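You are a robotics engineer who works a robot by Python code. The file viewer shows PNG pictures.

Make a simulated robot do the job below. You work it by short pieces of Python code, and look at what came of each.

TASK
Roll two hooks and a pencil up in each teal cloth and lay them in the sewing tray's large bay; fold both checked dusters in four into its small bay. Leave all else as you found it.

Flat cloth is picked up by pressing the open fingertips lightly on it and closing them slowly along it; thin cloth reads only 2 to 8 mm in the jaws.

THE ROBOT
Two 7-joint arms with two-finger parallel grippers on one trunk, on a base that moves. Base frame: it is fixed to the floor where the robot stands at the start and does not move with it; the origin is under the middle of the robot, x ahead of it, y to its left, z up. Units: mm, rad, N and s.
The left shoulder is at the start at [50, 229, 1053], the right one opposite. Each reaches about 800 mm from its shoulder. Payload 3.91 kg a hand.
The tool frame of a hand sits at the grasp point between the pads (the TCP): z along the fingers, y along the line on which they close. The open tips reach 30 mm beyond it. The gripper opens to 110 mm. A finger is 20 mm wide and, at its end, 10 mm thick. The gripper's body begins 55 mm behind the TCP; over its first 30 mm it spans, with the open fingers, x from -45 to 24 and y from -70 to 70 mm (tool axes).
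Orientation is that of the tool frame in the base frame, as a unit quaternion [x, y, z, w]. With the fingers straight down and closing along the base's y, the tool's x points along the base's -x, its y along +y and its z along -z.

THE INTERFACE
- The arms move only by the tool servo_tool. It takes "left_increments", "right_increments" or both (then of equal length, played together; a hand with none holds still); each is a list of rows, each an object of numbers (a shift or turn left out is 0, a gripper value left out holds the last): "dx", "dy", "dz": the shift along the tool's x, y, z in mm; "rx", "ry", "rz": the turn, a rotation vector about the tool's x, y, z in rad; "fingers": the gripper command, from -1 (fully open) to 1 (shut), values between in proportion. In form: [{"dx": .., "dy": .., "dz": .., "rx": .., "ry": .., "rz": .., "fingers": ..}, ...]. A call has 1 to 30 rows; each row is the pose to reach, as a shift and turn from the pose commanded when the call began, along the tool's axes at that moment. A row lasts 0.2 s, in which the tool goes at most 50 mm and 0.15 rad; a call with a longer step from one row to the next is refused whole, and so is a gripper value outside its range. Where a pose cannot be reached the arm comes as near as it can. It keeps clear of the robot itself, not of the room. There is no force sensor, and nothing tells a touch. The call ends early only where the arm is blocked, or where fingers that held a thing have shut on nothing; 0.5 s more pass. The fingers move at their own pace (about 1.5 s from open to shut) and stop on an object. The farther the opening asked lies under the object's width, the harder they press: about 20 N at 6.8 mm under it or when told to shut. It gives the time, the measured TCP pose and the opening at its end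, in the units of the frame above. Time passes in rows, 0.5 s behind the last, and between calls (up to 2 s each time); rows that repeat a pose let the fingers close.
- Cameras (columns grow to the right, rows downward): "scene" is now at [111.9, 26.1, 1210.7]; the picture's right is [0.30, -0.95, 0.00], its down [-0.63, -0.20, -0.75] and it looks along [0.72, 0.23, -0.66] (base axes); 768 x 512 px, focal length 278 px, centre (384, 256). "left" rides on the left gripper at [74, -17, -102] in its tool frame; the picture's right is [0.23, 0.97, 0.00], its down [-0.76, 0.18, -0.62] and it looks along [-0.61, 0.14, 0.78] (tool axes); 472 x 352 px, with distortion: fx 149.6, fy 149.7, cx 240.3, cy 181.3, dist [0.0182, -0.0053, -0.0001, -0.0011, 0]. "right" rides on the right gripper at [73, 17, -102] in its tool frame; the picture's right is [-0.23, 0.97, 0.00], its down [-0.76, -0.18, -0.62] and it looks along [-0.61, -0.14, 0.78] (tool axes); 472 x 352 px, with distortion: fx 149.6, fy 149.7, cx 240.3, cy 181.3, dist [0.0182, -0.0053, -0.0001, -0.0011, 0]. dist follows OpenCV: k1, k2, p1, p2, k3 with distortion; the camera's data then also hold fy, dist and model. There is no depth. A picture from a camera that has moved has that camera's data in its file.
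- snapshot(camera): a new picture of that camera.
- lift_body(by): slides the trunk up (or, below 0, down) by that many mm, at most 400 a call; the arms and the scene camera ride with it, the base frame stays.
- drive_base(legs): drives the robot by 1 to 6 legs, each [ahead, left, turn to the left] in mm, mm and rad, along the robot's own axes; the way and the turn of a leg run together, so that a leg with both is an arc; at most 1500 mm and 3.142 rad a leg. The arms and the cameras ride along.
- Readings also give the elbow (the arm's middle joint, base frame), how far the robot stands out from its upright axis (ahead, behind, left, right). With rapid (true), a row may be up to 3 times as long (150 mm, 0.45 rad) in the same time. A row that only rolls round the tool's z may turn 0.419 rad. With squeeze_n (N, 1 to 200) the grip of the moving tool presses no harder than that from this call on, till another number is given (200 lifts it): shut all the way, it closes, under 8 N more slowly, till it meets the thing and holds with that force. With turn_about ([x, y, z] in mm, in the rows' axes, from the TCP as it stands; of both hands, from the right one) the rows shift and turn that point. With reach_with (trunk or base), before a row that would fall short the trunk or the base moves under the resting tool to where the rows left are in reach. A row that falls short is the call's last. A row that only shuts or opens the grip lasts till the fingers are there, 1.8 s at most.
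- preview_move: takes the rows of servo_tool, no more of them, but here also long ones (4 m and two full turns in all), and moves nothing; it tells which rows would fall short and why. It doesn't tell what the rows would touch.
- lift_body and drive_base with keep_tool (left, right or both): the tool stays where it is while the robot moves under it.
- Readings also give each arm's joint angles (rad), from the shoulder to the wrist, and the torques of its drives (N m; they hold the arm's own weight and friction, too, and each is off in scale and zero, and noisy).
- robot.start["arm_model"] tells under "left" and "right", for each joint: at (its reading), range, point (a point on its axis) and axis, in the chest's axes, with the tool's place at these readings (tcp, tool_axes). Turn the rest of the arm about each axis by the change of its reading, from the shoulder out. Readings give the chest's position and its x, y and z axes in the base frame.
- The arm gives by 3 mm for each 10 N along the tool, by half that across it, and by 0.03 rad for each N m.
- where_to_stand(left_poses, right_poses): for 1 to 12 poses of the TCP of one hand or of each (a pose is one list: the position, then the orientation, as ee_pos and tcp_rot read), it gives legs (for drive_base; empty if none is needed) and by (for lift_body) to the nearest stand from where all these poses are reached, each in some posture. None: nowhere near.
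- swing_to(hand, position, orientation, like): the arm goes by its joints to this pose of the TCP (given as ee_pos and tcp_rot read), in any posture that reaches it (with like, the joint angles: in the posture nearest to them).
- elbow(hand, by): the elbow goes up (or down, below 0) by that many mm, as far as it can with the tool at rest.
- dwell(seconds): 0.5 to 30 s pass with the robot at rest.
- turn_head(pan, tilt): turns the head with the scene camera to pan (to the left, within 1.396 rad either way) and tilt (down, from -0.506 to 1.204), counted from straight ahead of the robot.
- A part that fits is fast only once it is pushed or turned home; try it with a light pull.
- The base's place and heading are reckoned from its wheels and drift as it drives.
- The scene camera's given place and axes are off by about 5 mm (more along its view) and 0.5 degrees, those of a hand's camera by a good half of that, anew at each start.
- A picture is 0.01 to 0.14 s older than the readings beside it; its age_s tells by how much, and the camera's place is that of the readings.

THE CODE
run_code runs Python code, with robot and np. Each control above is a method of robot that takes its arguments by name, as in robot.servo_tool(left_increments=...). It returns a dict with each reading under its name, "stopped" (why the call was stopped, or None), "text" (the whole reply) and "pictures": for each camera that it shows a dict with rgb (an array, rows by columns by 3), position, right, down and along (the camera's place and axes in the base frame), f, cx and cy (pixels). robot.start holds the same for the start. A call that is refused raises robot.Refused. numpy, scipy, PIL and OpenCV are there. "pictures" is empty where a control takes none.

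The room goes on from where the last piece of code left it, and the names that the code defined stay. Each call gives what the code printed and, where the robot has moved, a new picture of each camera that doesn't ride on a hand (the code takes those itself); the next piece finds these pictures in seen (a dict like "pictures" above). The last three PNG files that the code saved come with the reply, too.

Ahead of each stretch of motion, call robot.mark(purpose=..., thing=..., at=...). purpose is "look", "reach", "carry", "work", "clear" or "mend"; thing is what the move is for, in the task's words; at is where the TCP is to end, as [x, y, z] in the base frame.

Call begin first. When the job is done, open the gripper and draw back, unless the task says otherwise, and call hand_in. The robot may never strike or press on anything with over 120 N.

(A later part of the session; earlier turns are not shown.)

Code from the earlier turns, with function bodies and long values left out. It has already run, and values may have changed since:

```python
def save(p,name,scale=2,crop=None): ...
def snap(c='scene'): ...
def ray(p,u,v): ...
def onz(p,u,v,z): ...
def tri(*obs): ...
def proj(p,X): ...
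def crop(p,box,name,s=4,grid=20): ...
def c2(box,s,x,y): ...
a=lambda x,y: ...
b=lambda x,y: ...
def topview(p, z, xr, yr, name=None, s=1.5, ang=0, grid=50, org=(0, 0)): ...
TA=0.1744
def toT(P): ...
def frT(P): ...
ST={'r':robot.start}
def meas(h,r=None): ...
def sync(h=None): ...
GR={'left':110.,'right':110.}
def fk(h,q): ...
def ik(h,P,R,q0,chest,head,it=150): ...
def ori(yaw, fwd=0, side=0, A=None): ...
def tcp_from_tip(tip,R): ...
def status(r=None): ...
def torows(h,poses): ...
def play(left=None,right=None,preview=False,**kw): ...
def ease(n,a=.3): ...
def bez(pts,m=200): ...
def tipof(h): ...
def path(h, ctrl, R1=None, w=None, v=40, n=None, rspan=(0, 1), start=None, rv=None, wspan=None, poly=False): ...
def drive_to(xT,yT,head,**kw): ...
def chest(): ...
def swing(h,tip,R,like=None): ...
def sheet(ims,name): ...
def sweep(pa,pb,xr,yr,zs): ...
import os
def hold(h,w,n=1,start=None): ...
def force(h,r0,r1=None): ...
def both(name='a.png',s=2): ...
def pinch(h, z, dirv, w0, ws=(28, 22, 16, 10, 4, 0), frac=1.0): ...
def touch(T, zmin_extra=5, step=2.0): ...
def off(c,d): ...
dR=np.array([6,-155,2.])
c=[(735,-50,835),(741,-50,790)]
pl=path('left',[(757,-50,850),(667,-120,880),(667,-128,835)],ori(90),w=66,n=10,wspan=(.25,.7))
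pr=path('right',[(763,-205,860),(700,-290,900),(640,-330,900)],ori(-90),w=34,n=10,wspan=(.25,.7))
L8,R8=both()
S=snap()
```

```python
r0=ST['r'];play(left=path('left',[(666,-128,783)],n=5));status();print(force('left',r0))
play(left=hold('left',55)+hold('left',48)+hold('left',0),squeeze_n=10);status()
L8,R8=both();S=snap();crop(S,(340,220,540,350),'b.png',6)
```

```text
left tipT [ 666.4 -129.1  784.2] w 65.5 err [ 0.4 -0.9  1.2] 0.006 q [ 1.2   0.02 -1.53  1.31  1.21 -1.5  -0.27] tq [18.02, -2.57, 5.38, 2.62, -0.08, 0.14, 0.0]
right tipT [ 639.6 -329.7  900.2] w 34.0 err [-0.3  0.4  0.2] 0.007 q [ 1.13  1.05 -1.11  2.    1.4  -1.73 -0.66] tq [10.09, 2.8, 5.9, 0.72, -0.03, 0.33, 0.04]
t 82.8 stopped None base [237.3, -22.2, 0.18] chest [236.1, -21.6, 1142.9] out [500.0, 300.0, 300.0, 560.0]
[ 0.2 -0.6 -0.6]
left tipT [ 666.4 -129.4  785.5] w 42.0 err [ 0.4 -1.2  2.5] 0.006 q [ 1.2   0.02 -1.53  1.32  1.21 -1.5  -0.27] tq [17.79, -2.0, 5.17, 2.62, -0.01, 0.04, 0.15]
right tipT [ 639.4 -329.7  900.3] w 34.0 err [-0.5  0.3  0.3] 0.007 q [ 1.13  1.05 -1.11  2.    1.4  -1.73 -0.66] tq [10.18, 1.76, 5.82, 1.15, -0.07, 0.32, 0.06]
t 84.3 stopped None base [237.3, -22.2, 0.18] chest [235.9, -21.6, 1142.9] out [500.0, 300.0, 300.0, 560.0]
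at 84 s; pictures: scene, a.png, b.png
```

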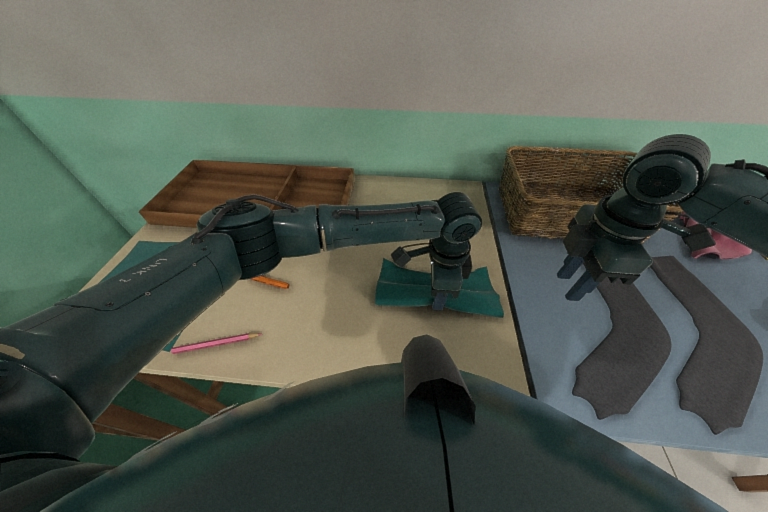

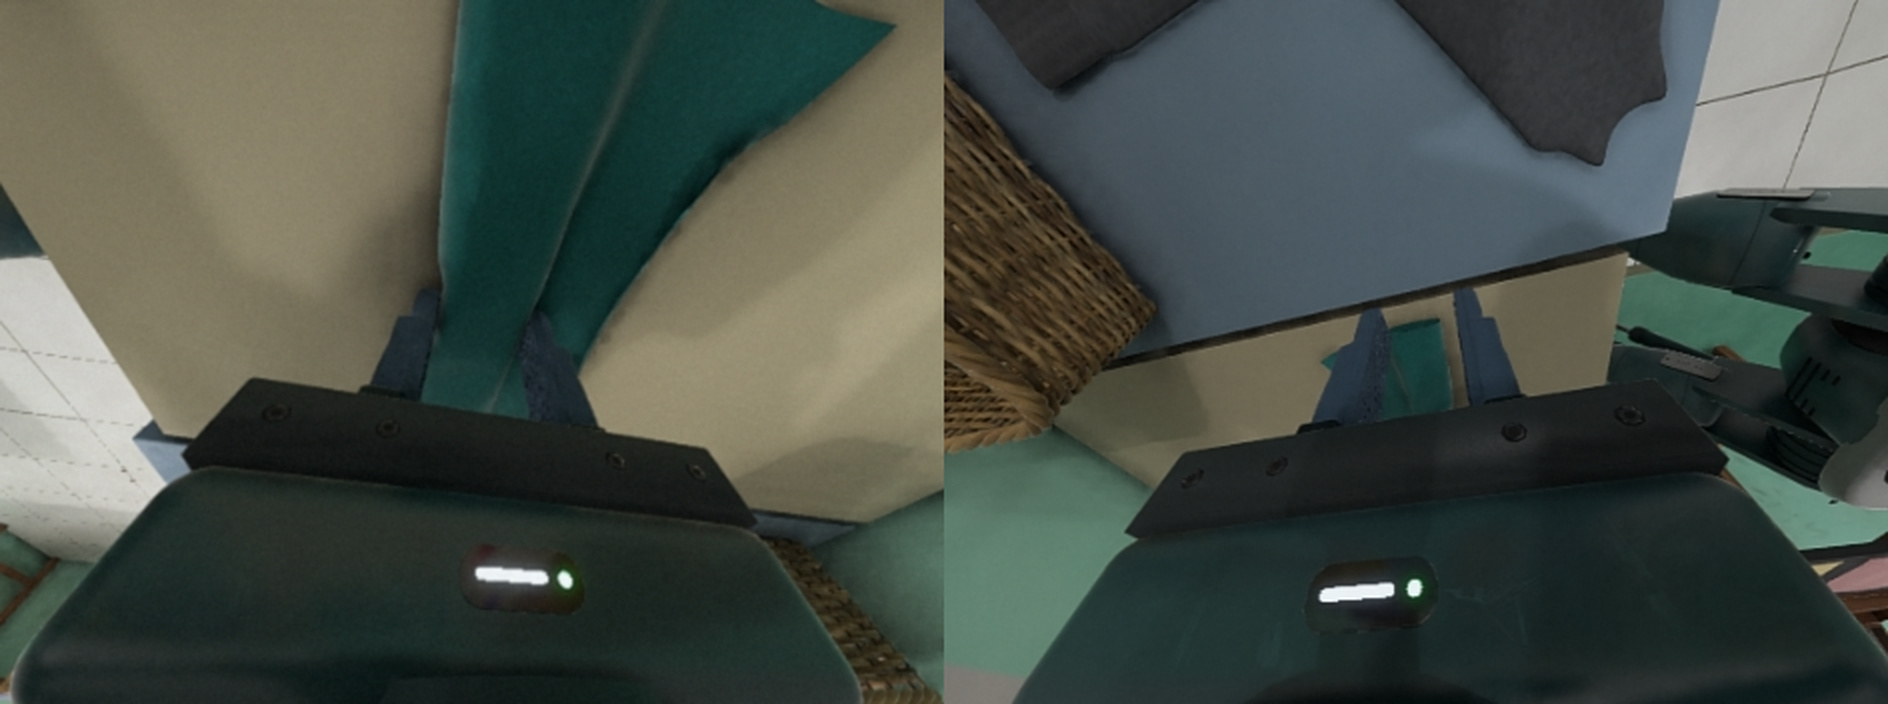

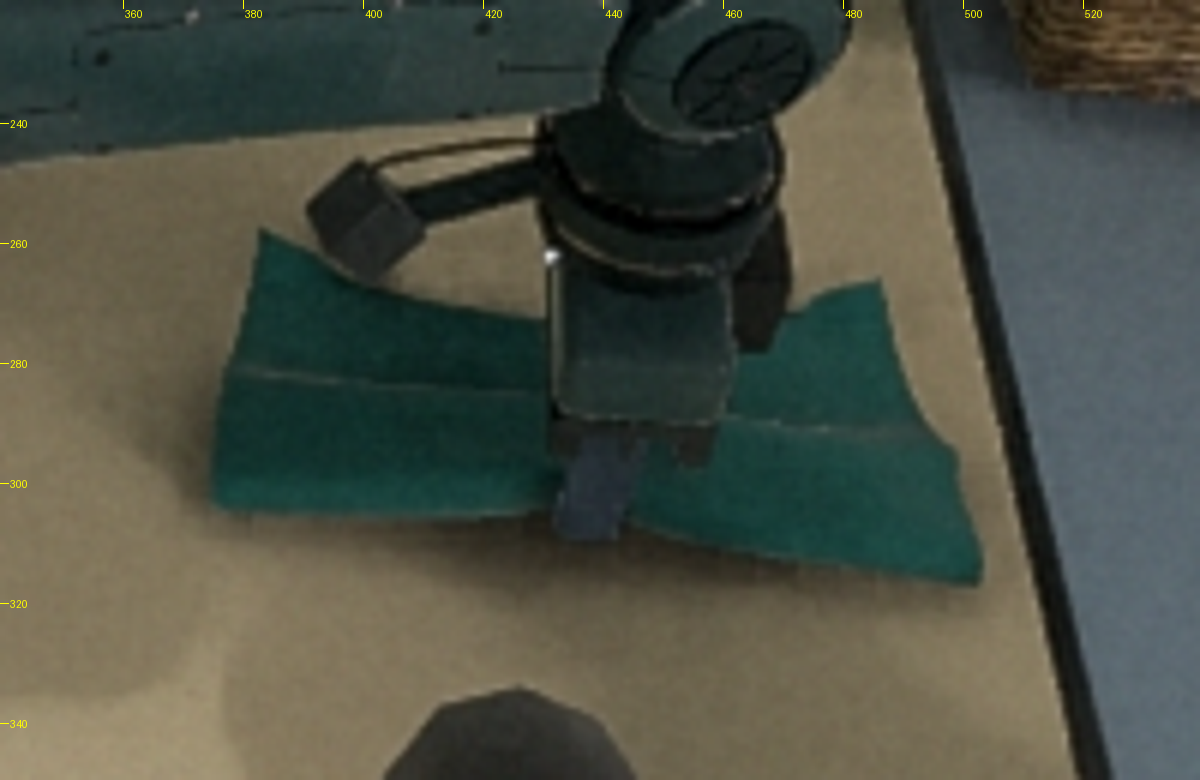

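```python
robot.mark(purpose='carry',thing='teal cloth roll',at=frT([965,465,825]).round().tolist())
play(left=path('left',[(666,-128,840),(666,-110,890)],v=20));status()
L8,R8=both();S=snap();crop(S,(340,200,540,330),'b.png',6);crop(R8,(180,100,320,220),'c.png',7)
```

```text
STOPPED stopped in row 4 (left hand): the held thing left the tool; the commanded pose is now the measured one
t: 85.6
left_ee_pos: [677.5, -6.5, 866.6]
left_tcp_rot: [0.641, 0.767, 0.0, 0.003]
left_grip_width: 23.0
left_joint angles: [1.271, 0.047, -1.47, 1.4, 1.26, -1.597, -0.243]
left_joint torques: [18.81, -2.78, 5.33, 2.22, 0.0, -0.05, 0.13]
left_elbow: [538.0, 261.0, 1053.0]
right_ee_pos: [687.1, -213.6, 930.3]
right_tcp_rot: [0.764, -0.645, -0.001, 0.001]
right_grip_width: 34.0
right_joint angles: [1.129, 1.047, -1.112, 2.002, 1.405, -1.726, -0.665]
right_joint torques: [10.48, 1.94, 6.01, 0.9, -0.09, 0.31, 0.12]
right_elbow: [529.2, -465.1, 1078.1]
left joints allow a turn about the tool's z of: [2.793, -3.491]
trunk travel left (down, up): [-363.0, 140.0]
robot x, y, heading: [237.3, -22.2, 0.18]
stands out: [500.0, 300.0, 300.0, 560.0]
chest position: [236.0, -21.6, 1142.8]
chest axes: [[0.9837, 0.1798, 0.0001], [-0.1798, 0.9837, -0.0001], [-0.0001, 0.0001, 1.0]]
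head pan, tilt: [0.098, 0.852]
stopped in row 4 (left hand): the held thing left the tool; the commanded pose is now the measured one
left tipT [ 666.2 -124.1  836.6] w 23.0 err [0. 0. 0.] 0.0 q [ 1.27  0.05 -1.47  1.4   1.26 -1.6  -0.24] tq [18.81, -2.78, 5.33, 2.22, 0.0, -0.05, 0.13]
right tipT [ 639.5 -329.6  900.3] w 34.0 err [0. 0. 0.] 0.0 q [ 1.13  1.05 -1.11  2.    1.4  -1.73 -0.66] tq [10.48, 1.94, 6.01, 0.9, -0.09, 0.31, 0.12]
t 85.6 stopped stopped in row 4 (left hand): the held thing left the tool; the commanded pose is now the measured one base [237.3, -22.2, 0.18] chest [236.0, -21.6, 1142.8] out [500.0, 300.0, 300.0, 560.0]
at 86 s; pictures: scene, a.png, b.png, c.png
```

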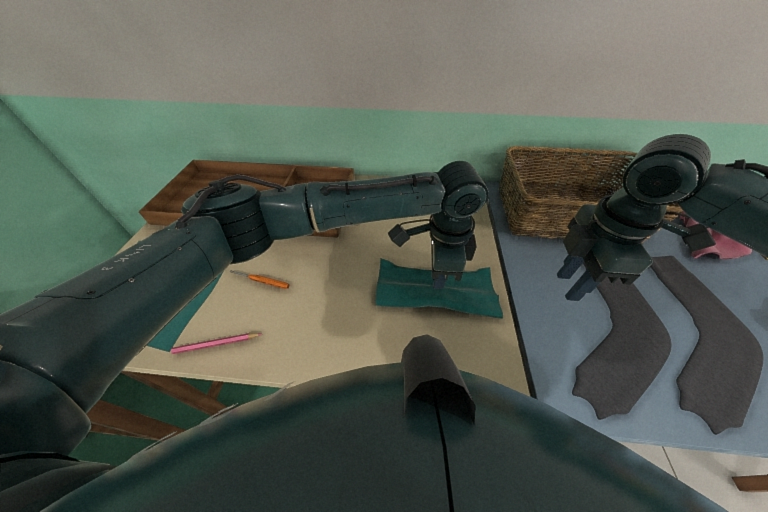

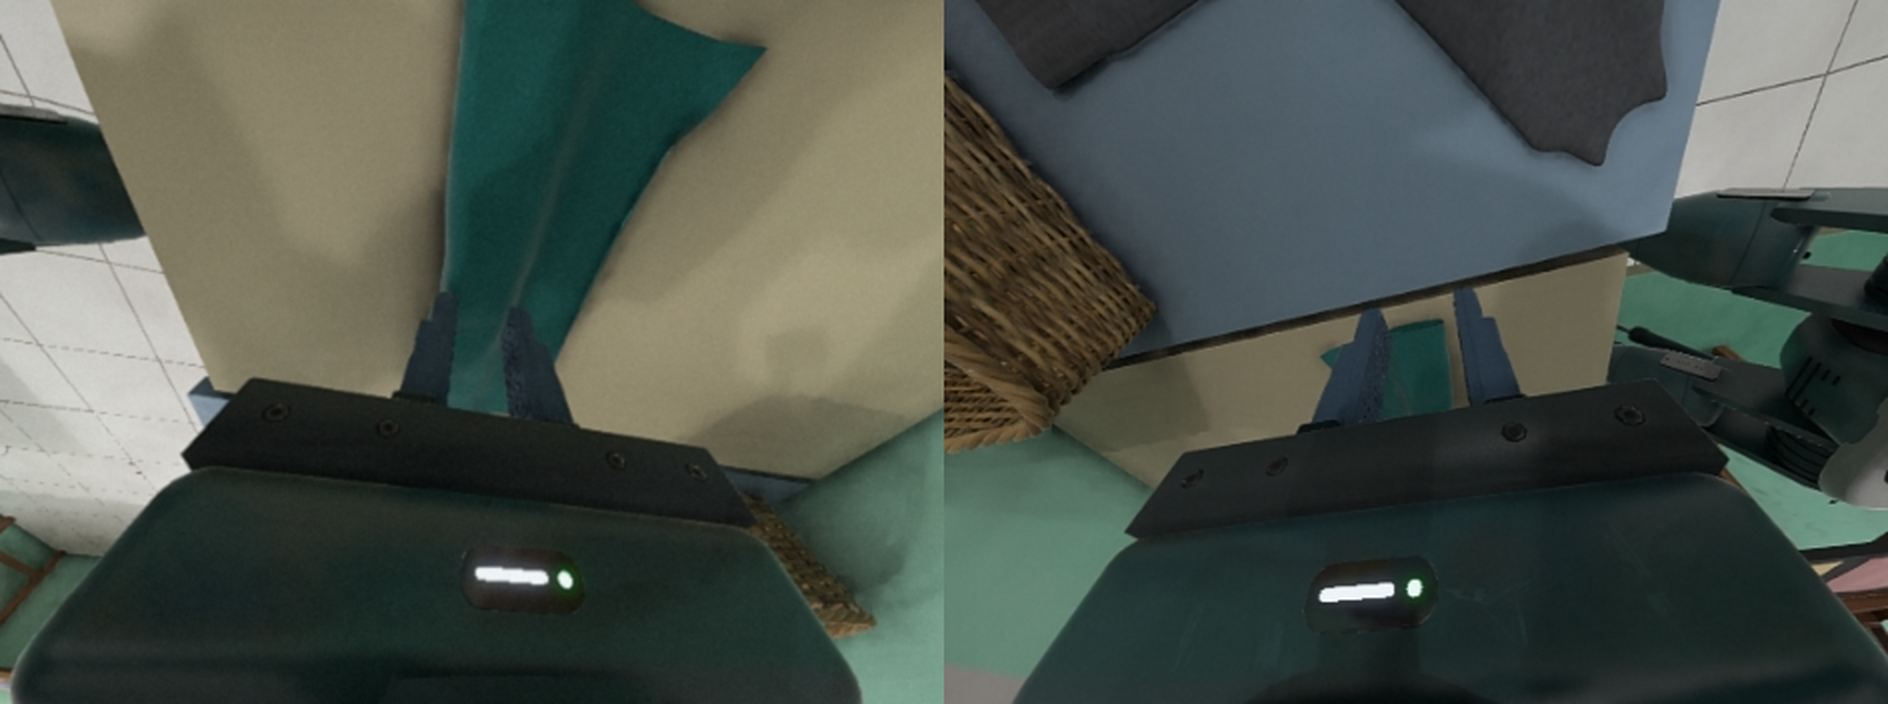

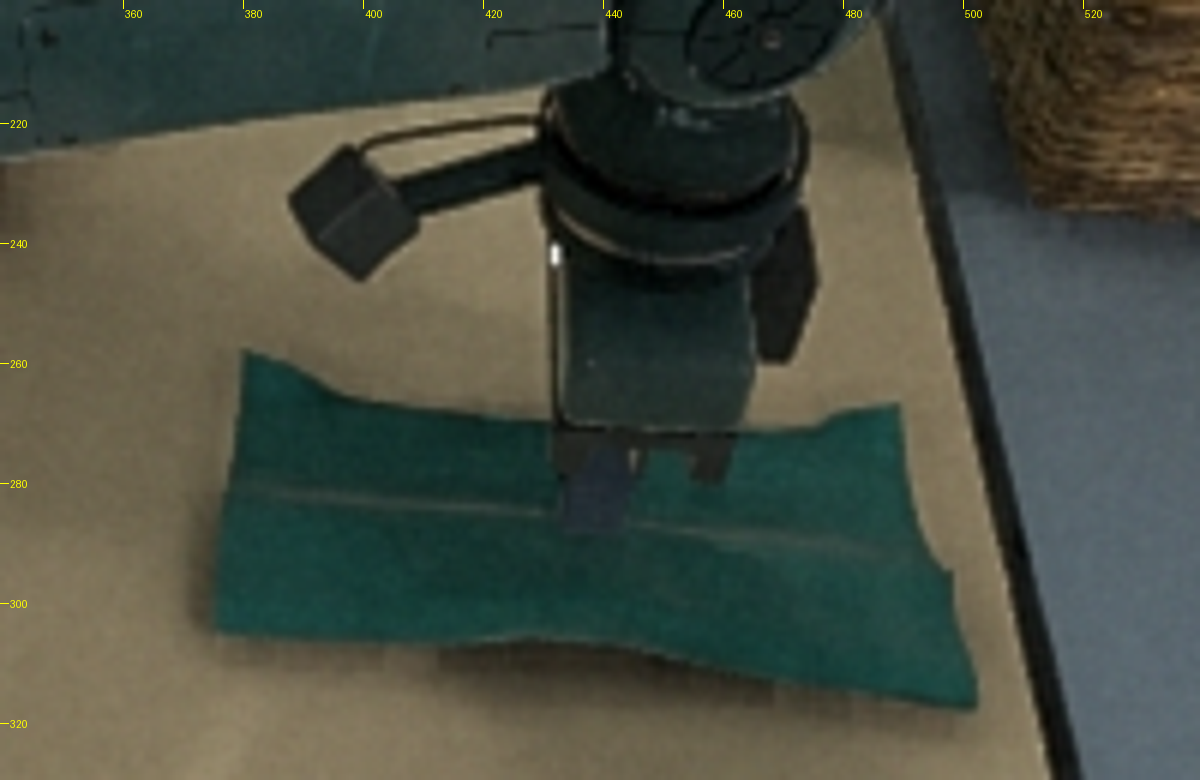

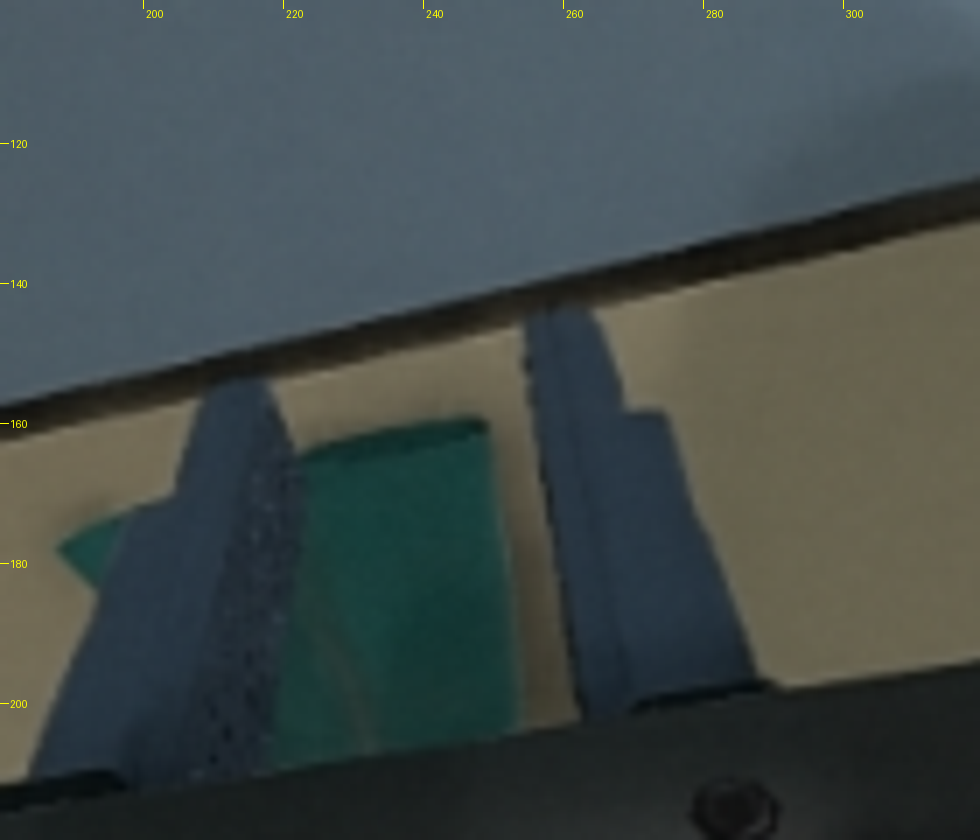

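```python
robot.mark(purpose='mend',thing='teal cloth roll',at=frT([664,-128,810]).round().tolist())
GR['left']=23
pl=path('left',[(665,-128,815)],ori(90),w=62,n=4);pl+=path('left',[(665,-128,795)],n=2,start=pl[-1]);play(left=pl)
r0=ST['r'];play(left=path('left',[(665,-128,778)],n=3));status();print(force('left',r0))
for w in (52,44):
    pass
play(left=hold('left',53)+hold('left',46)+hold('left',0),squeeze_n=20);status();print(force('left',r0))
L8,R8=both();S=snap();crop(S,(340,220,540,350),'b.png',6)
```

```text
left tipT [ 665.1 -127.9  779.8] w 62.0 err [-0.1  0.1  1.8] 0.006 q [ 1.18  0.02 -1.53  1.32  1.18 -1.5  -0.28] tq [15.8, -2.58, 4.5, 2.68, 0.06, 0.19, 0.14]
right tipT [ 639.4 -329.6  900.3] w 34.0 err [-0.1  0.   0. ] 0.003 q [ 1.13  1.05 -1.11  2.    1.4  -1.73 -0.66] tq [9.76, 2.3, 6.45, 1.08, -0.12, 0.37, 0.05]
t 89.1 stopped None base [237.3, -22.2, 0.18] chest [235.9, -21.6, 1143.0] out [490.0, 300.0, 300.0, 560.0]
[-0.2 -0.5 -4.9]
left tipT [ 676.3 -125.7  780.9] w 26.5 err [10.3  2.3  2.9] 0.035 q [ 1.19  0.02 -1.52  1.31  1.16 -1.5  -0.27] tq [6.4, -9.38, 2.36, 9.84, 3.37, -1.53, -0.05]
right tipT [ 640.3 -329.5  900.1] w 34.0 err [ 0.8  0.2 -0.2] 0.004 q [ 1.13  1.05 -1.11  2.    1.4  -1.73 -0.66] tq [10.41, 2.16, 5.99, 0.74, -0.05, 0.27, 0.02]
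t 91.1 stopped None base [237.2, -21.2, 0.184] chest [237.2, -21.5, 1142.8] out [500.0, 300.0, 300.0, 560.0]
[-18.8   1.2  -3.8]
at 92 s; pictures: scene, a.png, b.png
```

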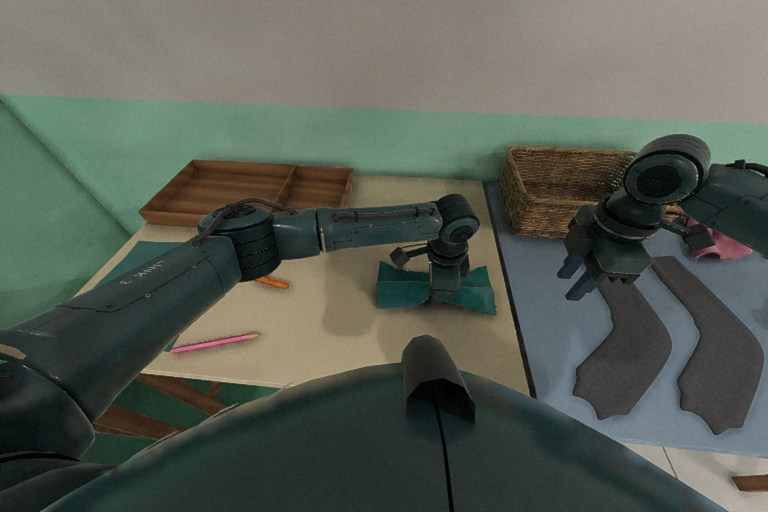

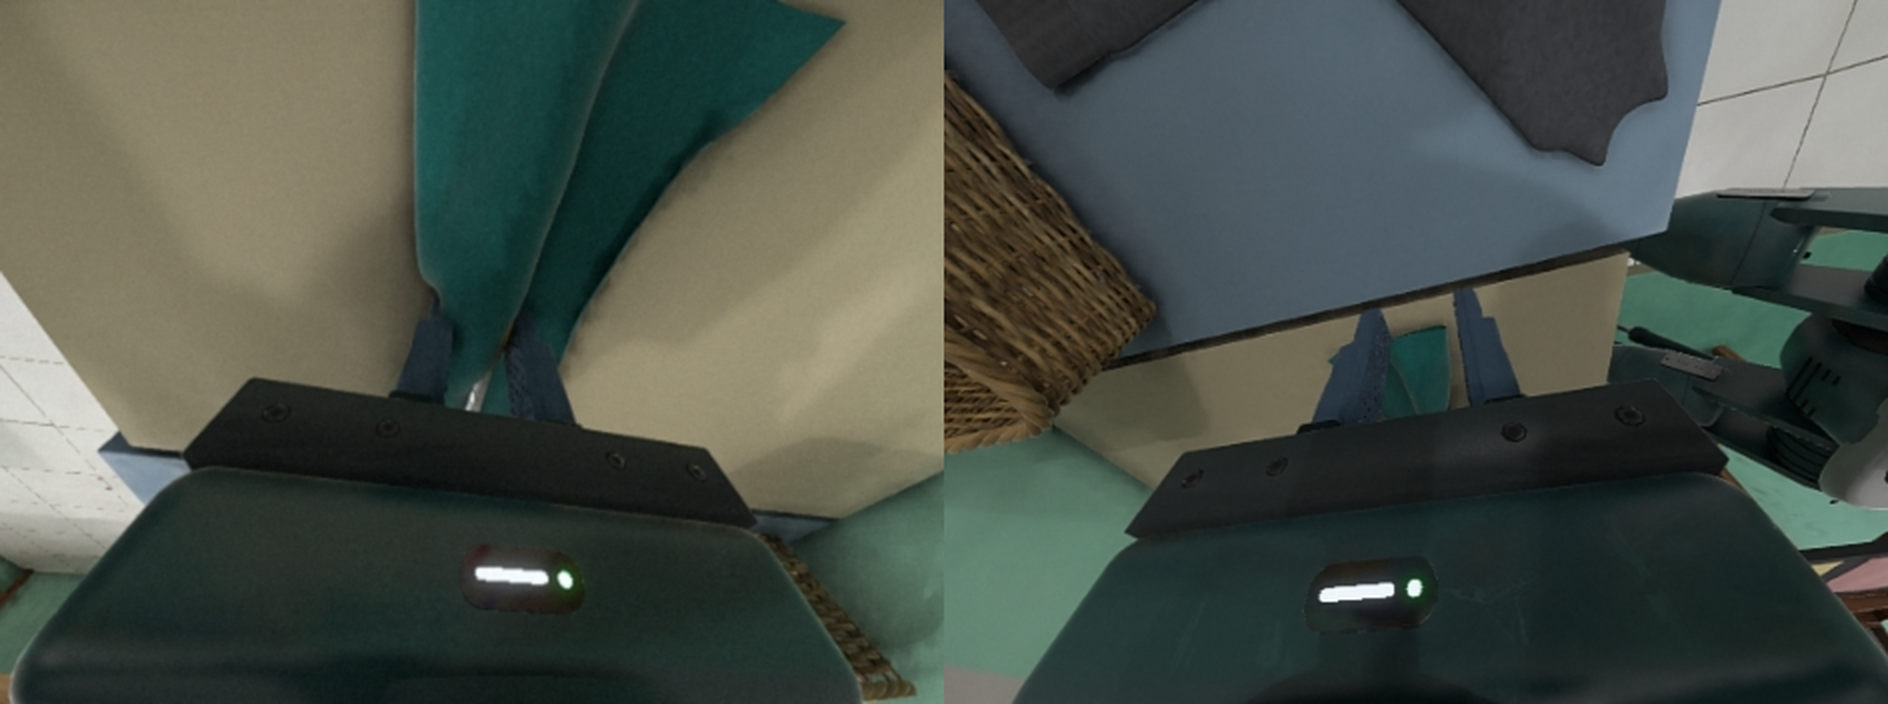

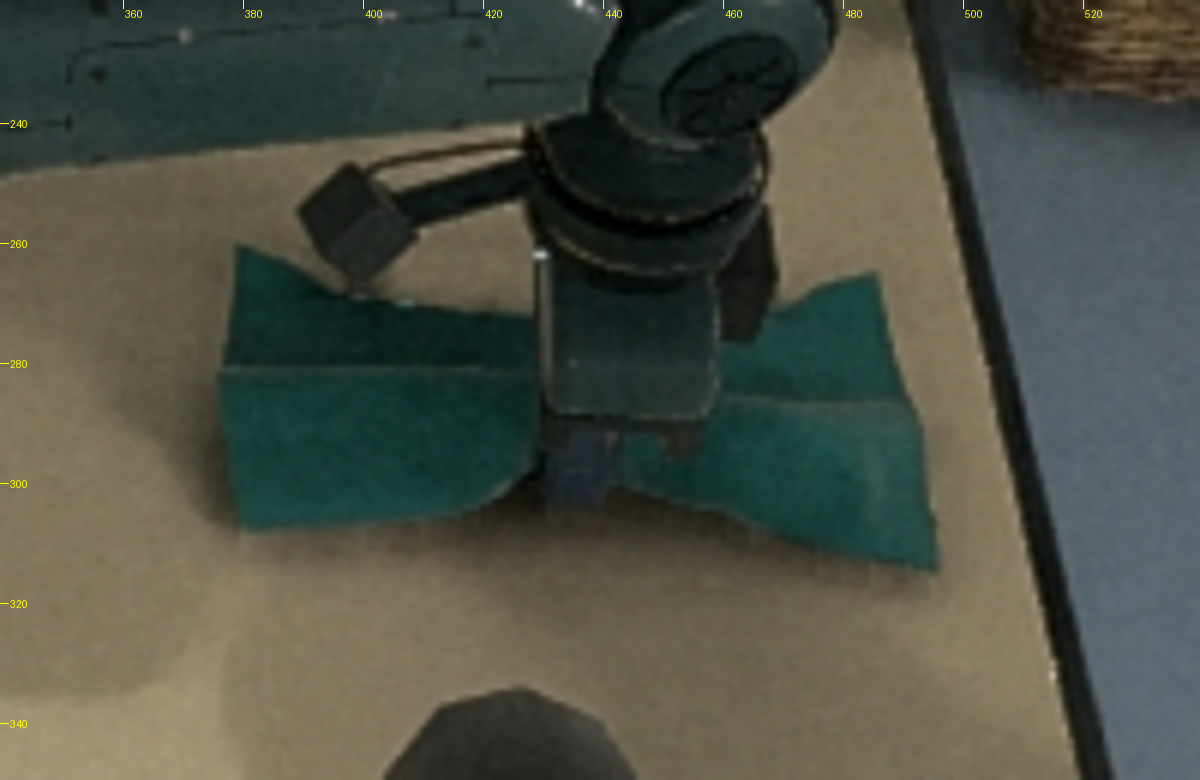

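```python
crop(L8,(190,120,310,220),'a.png',10);crop(R8,(180,130,290,220),'b.png',9)
```

```text
at 92 s; pictures: a.png, b.png
```

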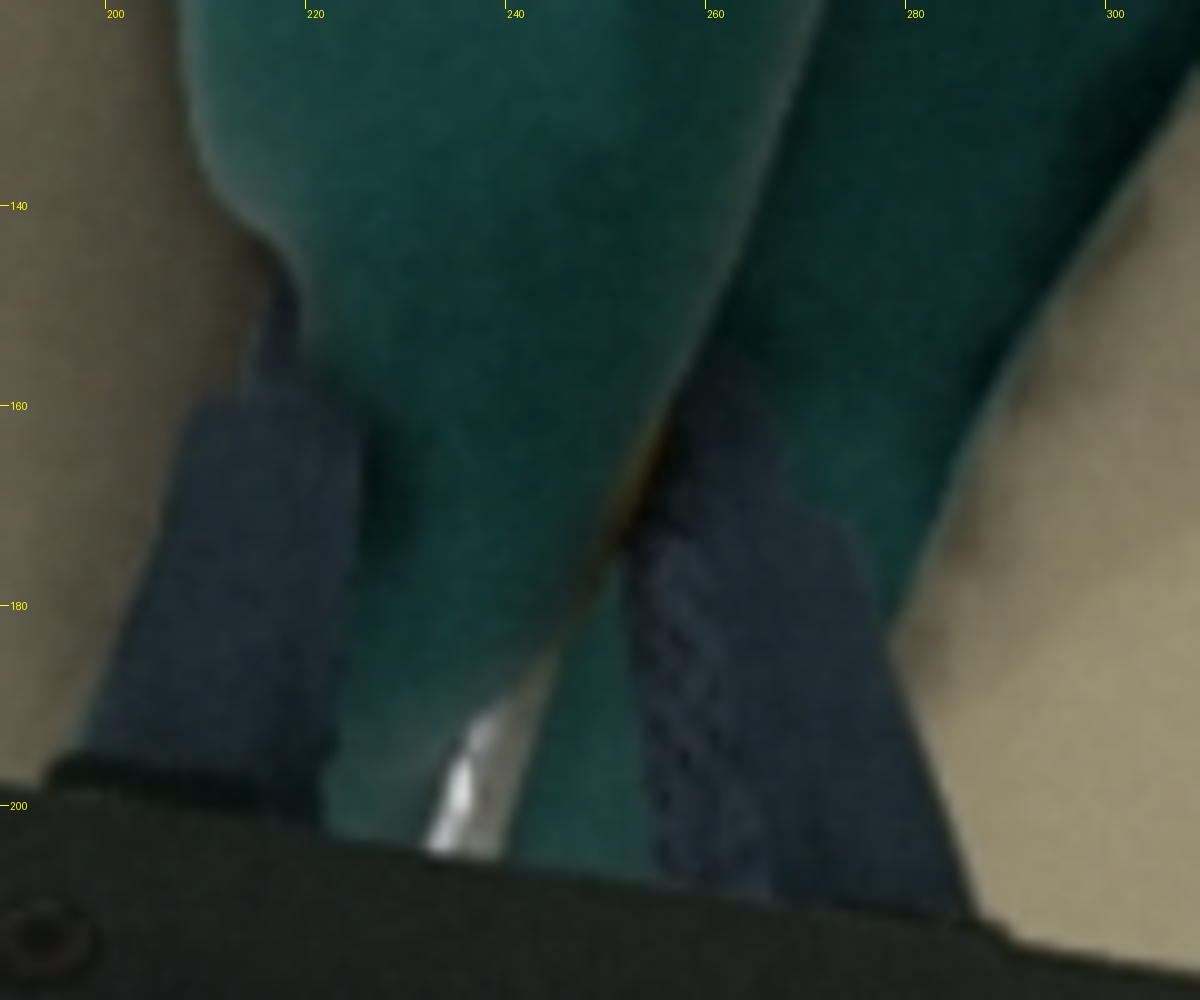

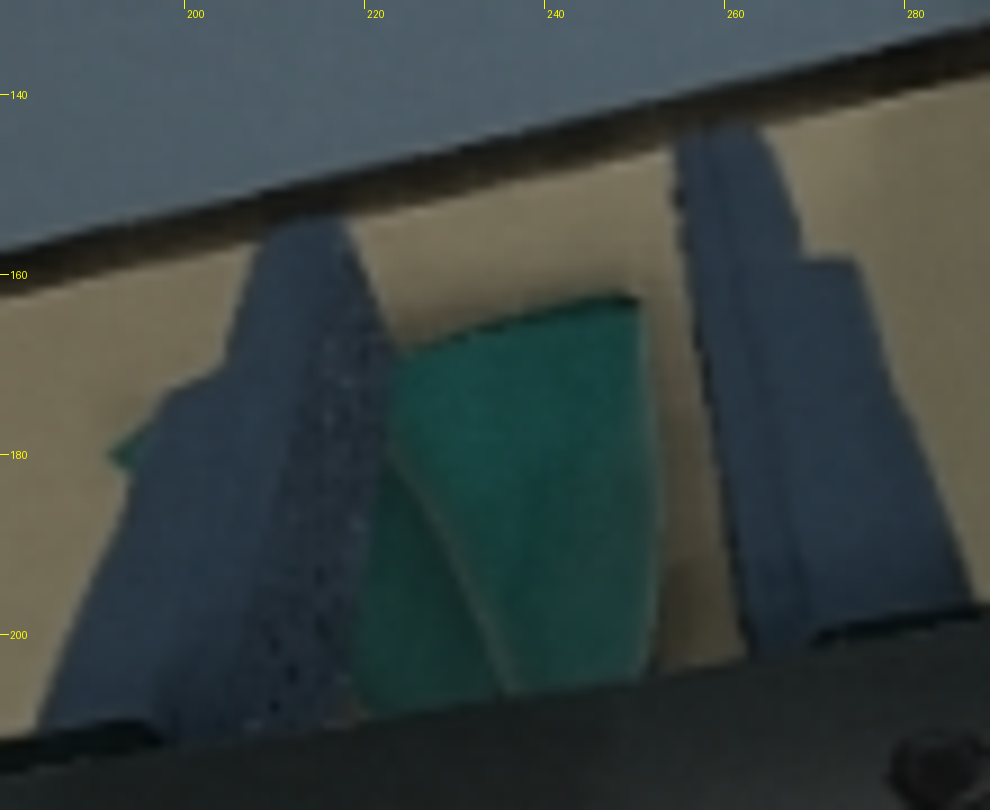

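```python
GR['left']=27
pl=path('left',[(673,-127,782)],w=36,n=2);pl+=path('left',[(672,-127,786)],w=52,n=2,start=pl[-1]);pl+=path('left',[(672,-135,840)],w=60,n=4,start=pl[-1]);play(left=pl);status()
L8,R8=both();S=snap();crop(S,(340,220,540,350),'b.png',6);crop(L8,(170,80,350,220),'c.png',7)
```

```text
left tipT [ 671.9 -134.8  840.2] w 59.5 err [-0.1  0.1  0.2] 0.005 q [ 1.28  0.   -1.46  1.34  1.26 -1.61 -0.26] tq [19.35, -1.46, 5.92, 1.7, 0.07, 0.06, 0.07]
right tipT [ 639.6 -329.5  900.4] w 34.0 err [0.  0.2 0.1] 0.003 q [ 1.13  1.05 -1.11  2.    1.41 -1.73 -0.66] tq [11.08, 2.03, 6.17, 0.74, -0.04, 0.26, 0.08]
t 96.3 stopped None base [236.8, -21.3, 0.184] chest [236.1, -21.8, 1141.9] out [500.0, 300.0, 300.0, 560.0]
at 96 s; pictures: scene, a.png, b.png, c.png
```

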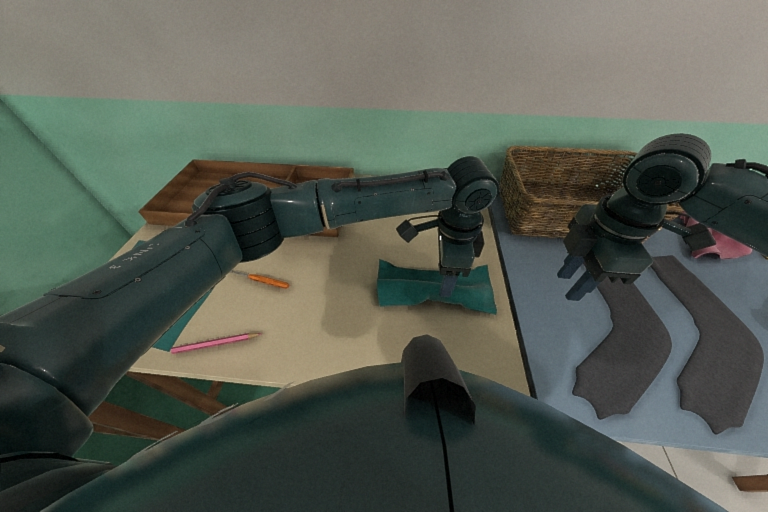

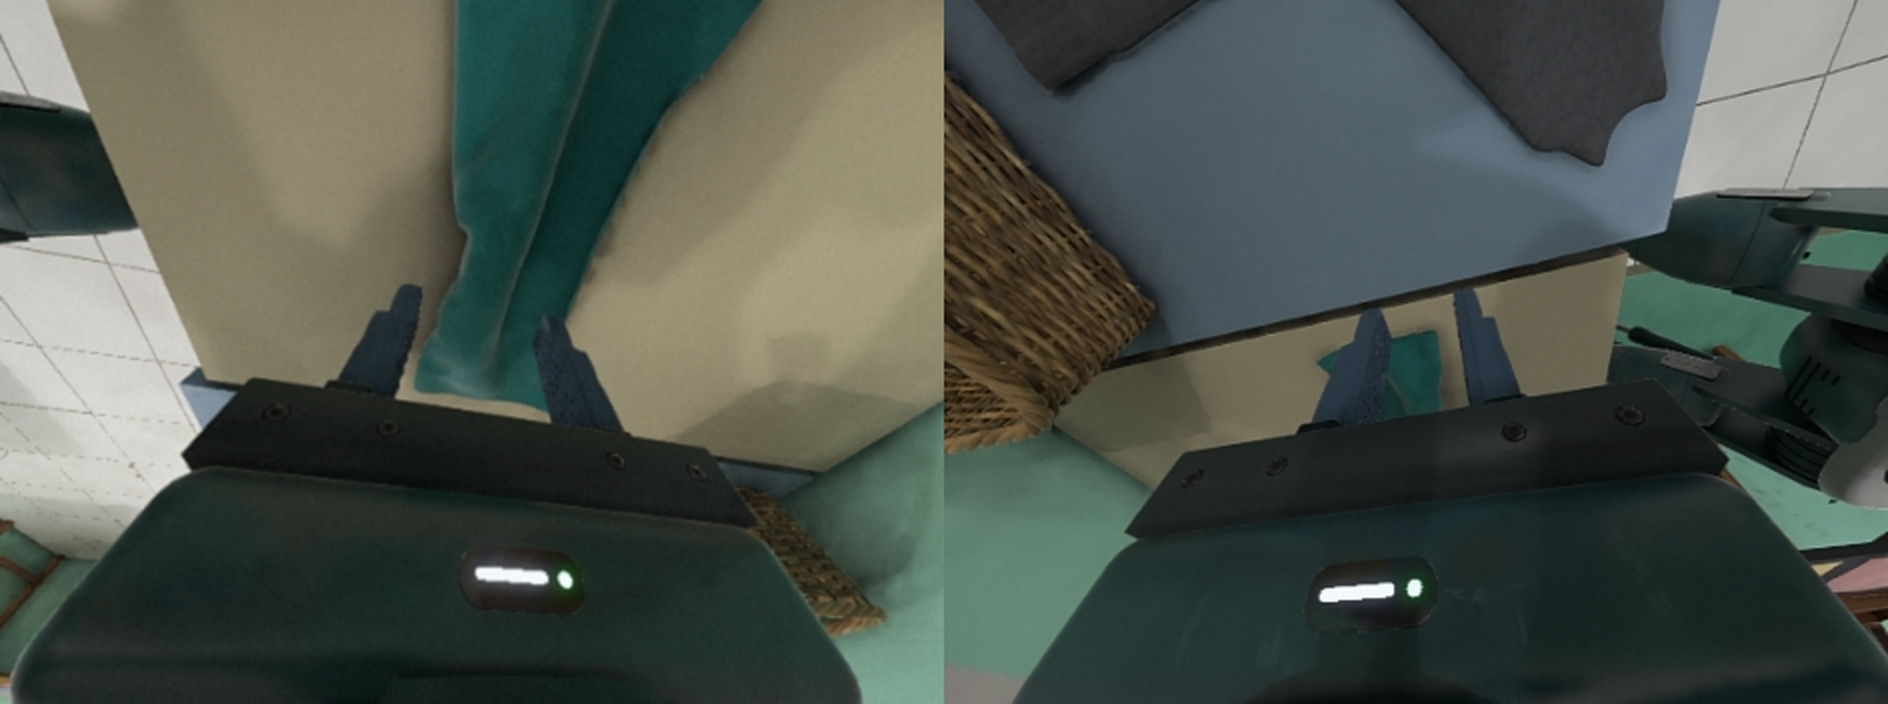

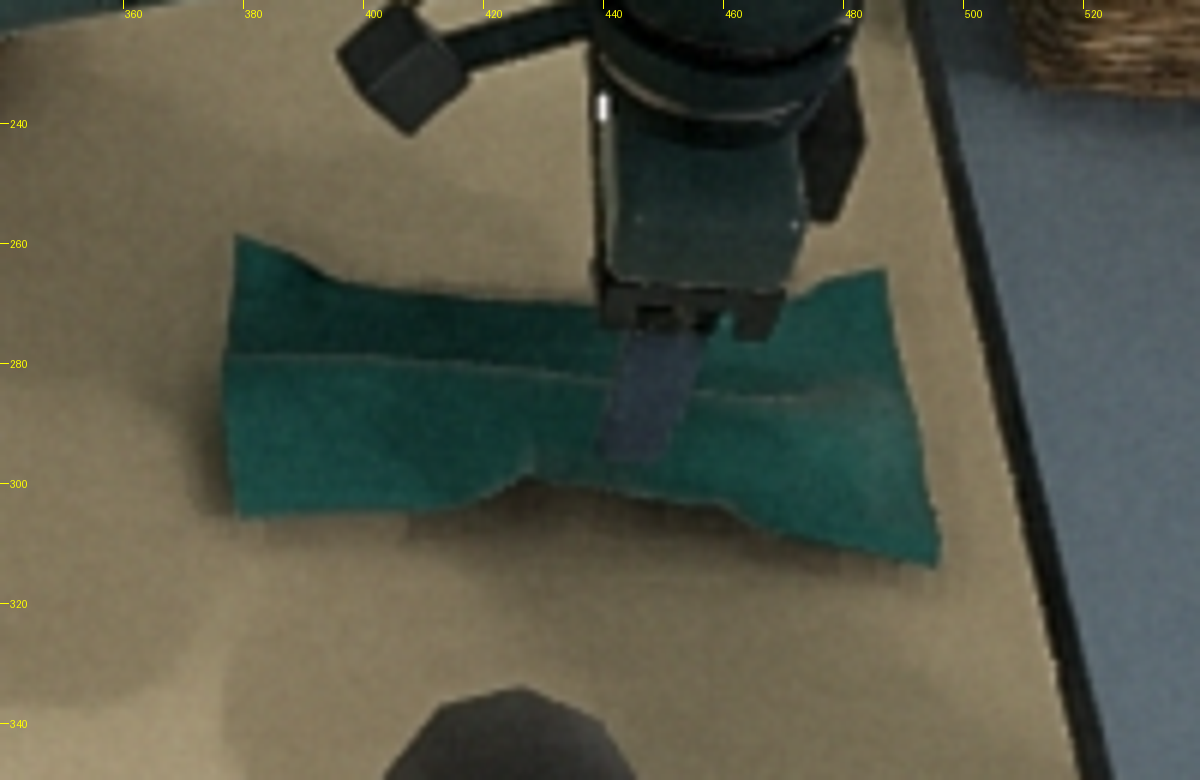

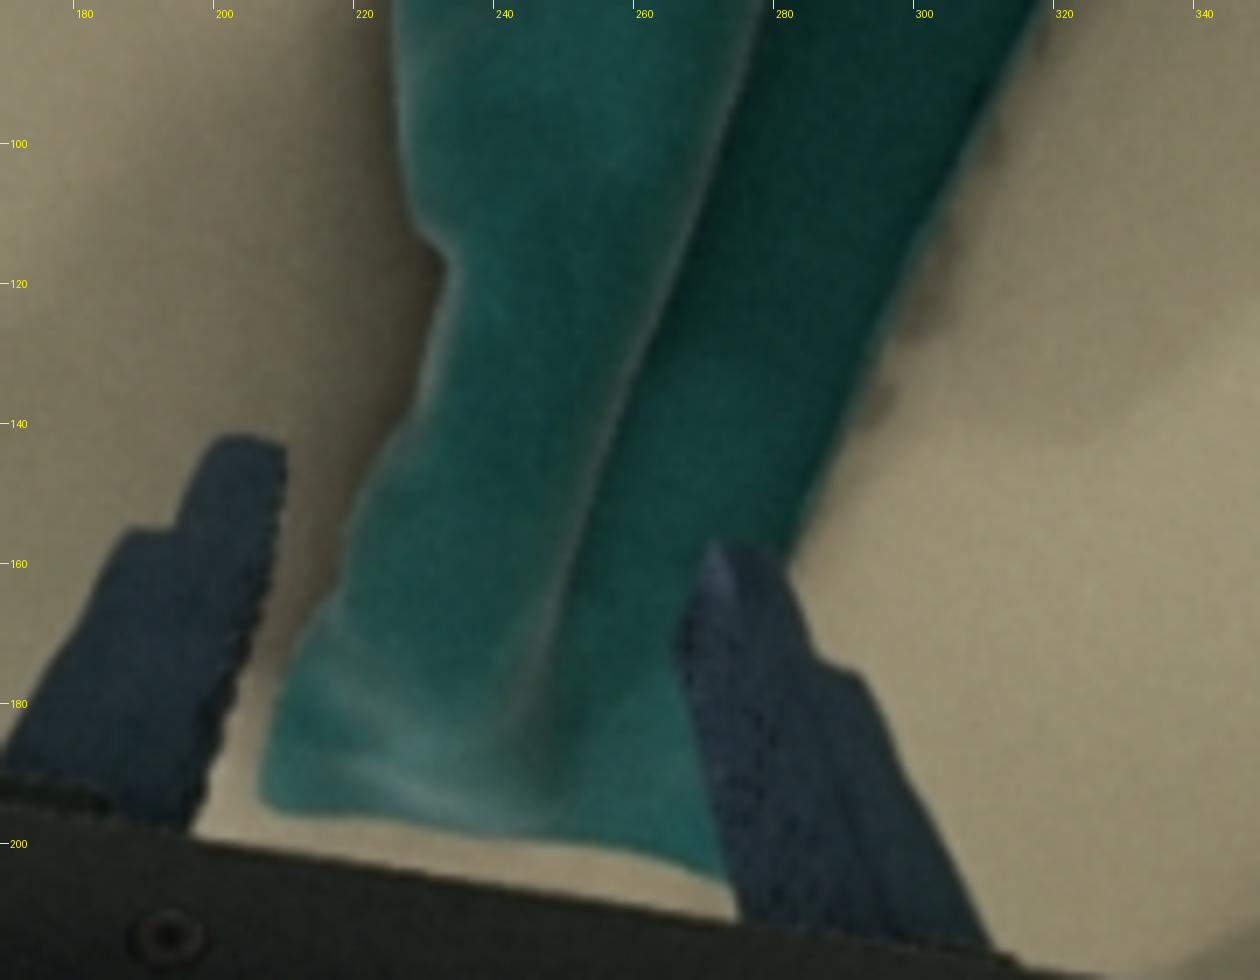

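```python
topview(L8,792,(600,800),(-260,20),'c.png',3,ang=TA)
r0=ST['r'];play(left=path('left',[(673,-128,800),(673,-128,781.5)],w=56,n=6));status();print(force('left',r0))
play(left=hold('left',48)+hold('left',42)+hold('left',0),squeeze_n=6);status();print(force('left',r0))
L8,R8=both()
```

```text
left tipT [ 673.1 -128.   781.5] w 55.5 err [ 0.1 -0.   0. ] 0.003 q [ 1.19  0.01 -1.52  1.28  1.19 -1.51 -0.3 ] tq [18.69, -2.57, 5.56, 3.44, -0.02, 0.04, 0.12]
right tipT [ 639.6 -329.4  900.4] w 34.0 err [0.  0.2 0.1] 0.0 q [ 1.13  1.05 -1.11  2.    1.41 -1.73 -0.66] tq [10.38, 1.81, 5.62, 0.95, -0.03, 0.32, 0.05]
t 98.0 stopped None base [236.8, -21.3, 0.184] chest [236.1, -21.8, 1141.9] out [500.0, 300.0, 300.0, 560.0]
[-0.5 -0.4 -0.2]
left tipT [ 673.  -128.   781.5] w 28.2 err [-0. -0.  0.] 0.003 q [ 1.19  0.01 -1.52  1.28  1.19 -1.51 -0.3 ] tq [18.47, -2.94, 5.36, 3.47, 0.02, 0.05, 0.05]
right tipT [ 639.6 -329.4  900.4] w 34.0 err [0.  0.2 0.1] 0.0 q [ 1.13  1.05 -1.11  2.    1.41 -1.73 -0.66] tq [10.18, 2.18, 5.95, 1.1, -0.1, 0.3, 0.06]
t 100.1 stopped None base [236.8, -21.3, 0.184] chest [236.1, -21.8, 1141.9] out [500.0, 300.0, 300.0, 560.0]
[-0.7 -0.6 -0.7]
at 100 s; pictures: scene, c.png, a.png
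```

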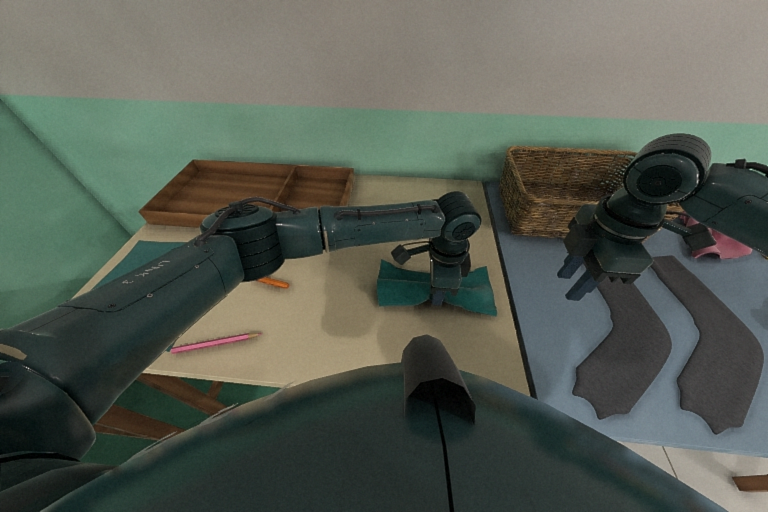

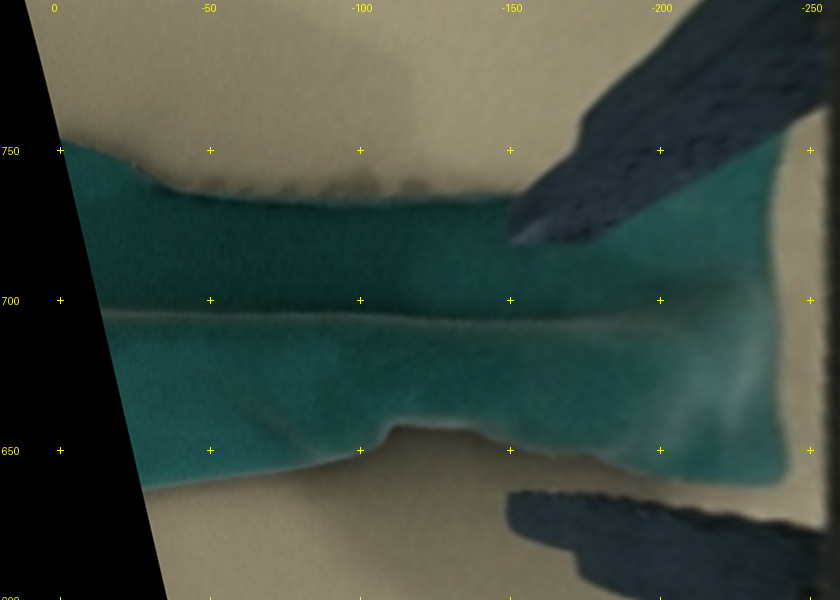

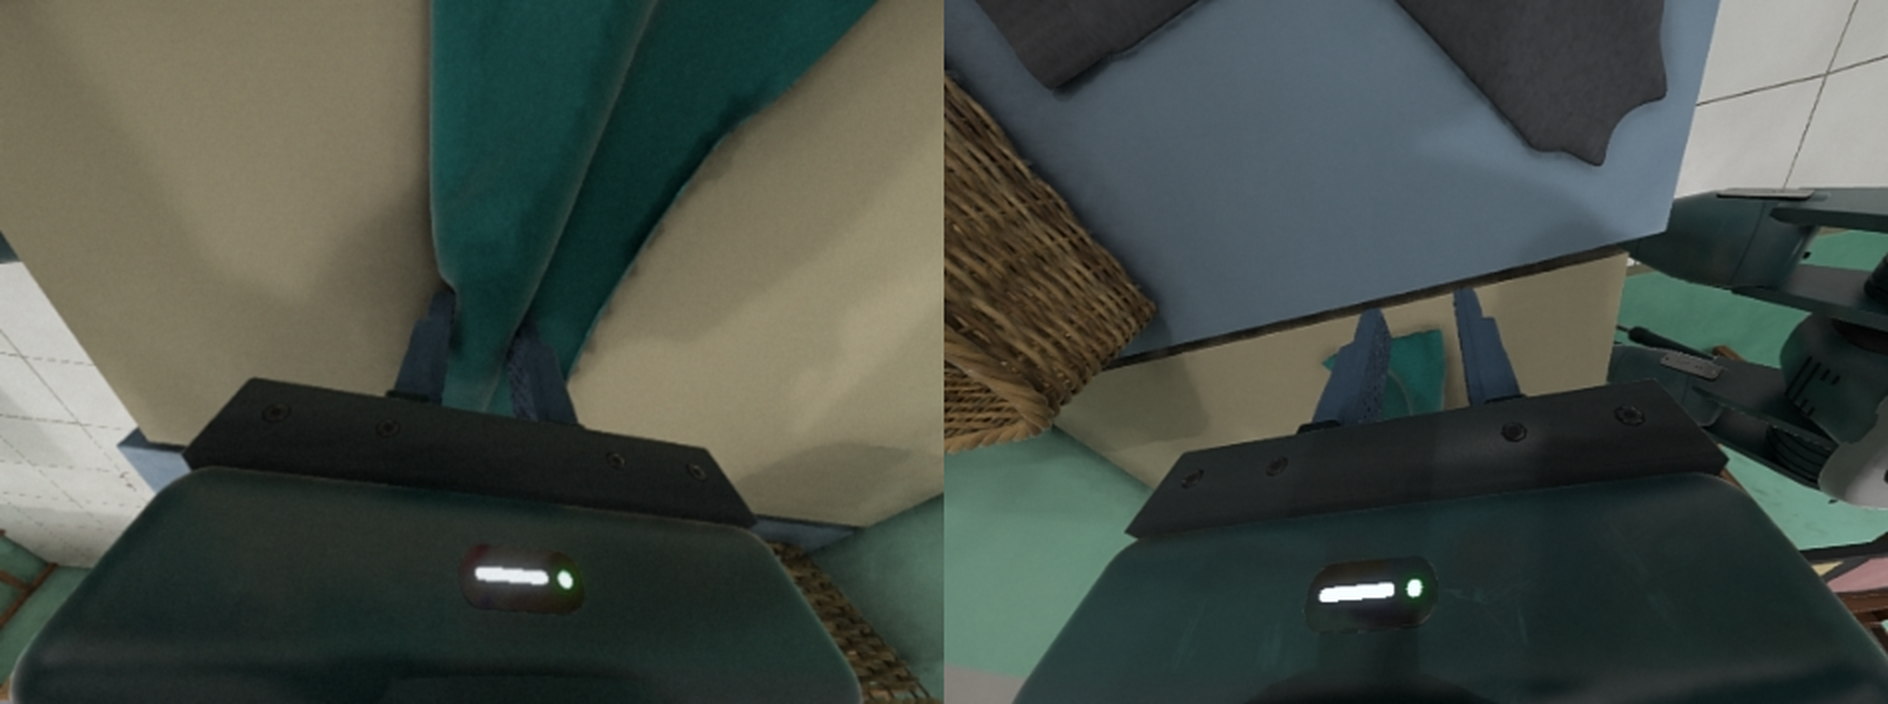

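```python
robot.mark(purpose='carry',thing='teal cloth roll',at=frT([965,465,825]).round().tolist())
play(left=path('left',[(673,-128,815)],n=6));status()
L8,R8=both();S=snap();crop(S,(340,200,540,330),'b.png',6)
```

```text
STOPPED stopped in row 6 (left hand): the held thing left the tool; the commanded pose is now the measured one
t: 102.1
left_ee_pos: [685.1, -9.2, 845.0]
left_tcp_rot: [0.644, 0.765, -0.001, -0.002]
left_grip_width: 10.5
left_joint angles: [1.236, 0.017, -1.477, 1.323, 1.227, -1.573, -0.29]
left_joint torques: [18.42, -2.72, 5.53, 2.02, 0.12, 0.01, 0.03]
left_elbow: [536.0, 250.9, 1042.0]
right_ee_pos: [687.1, -213.4, 930.4]
right_tcp_rot: [0.764, -0.645, -0.001, 0.001]
right_grip_width: 34.0
right_joint angles: [1.131, 1.047, -1.11, 2.004, 1.407, -1.728, -0.665]
right_joint torques: [10.67, 2.47, 6.12, 1.45, -0.1, 0.33, 0.02]
right_elbow: [528.9, -465.0, 1077.0]
left joints allow a turn about the tool's z of: [2.618, -3.665]
trunk travel left (down, up): [-362.0, 141.0]
robot x, y, heading: [236.8, -21.3, 0.184]
stands out: [500.0, 300.0, 300.0, 560.0]
chest position: [236.1, -21.8, 1141.9]
chest axes: [[0.9837, 0.1798, 0.0], [-0.1798, 0.9837, 0.0], [0.0, 0.0, 1.0]]
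head pan, tilt: [0.098, 0.852]
stopped in row 6 (left hand): the held thing left the tool; the commanded pose is now the measured one
left tipT [ 673.  -127.9  815. ] w 10.5 err [0. 0. 0.] 0.0 q [ 1.24  0.02 -1.48  1.32  1.23 -1.57 -0.29] tq [18.42, -2.72, 5.53, 2.02, 0.12, 0.01, 0.03]
right tipT [ 639.6 -329.4  900.4] w 34.0 err [0. 0. 0.] 0.0 q [ 1.13  1.05 -1.11  2.    1.41 -1.73 -0.66] tq [10.67, 2.47, 6.12, 1.45, -0.1, 0.33, 0.02]
t 102.1 stopped stopped in row 6 (left hand): the held thing left the tool; the commanded pose is now the measured one base [236.8, -21.3, 0.184] chest [236.1, -21.8, 1141.9] out [500.0, 300.0, 300.0, 560.0]
at 102 s; pictures: scene, a.png, b.png
```

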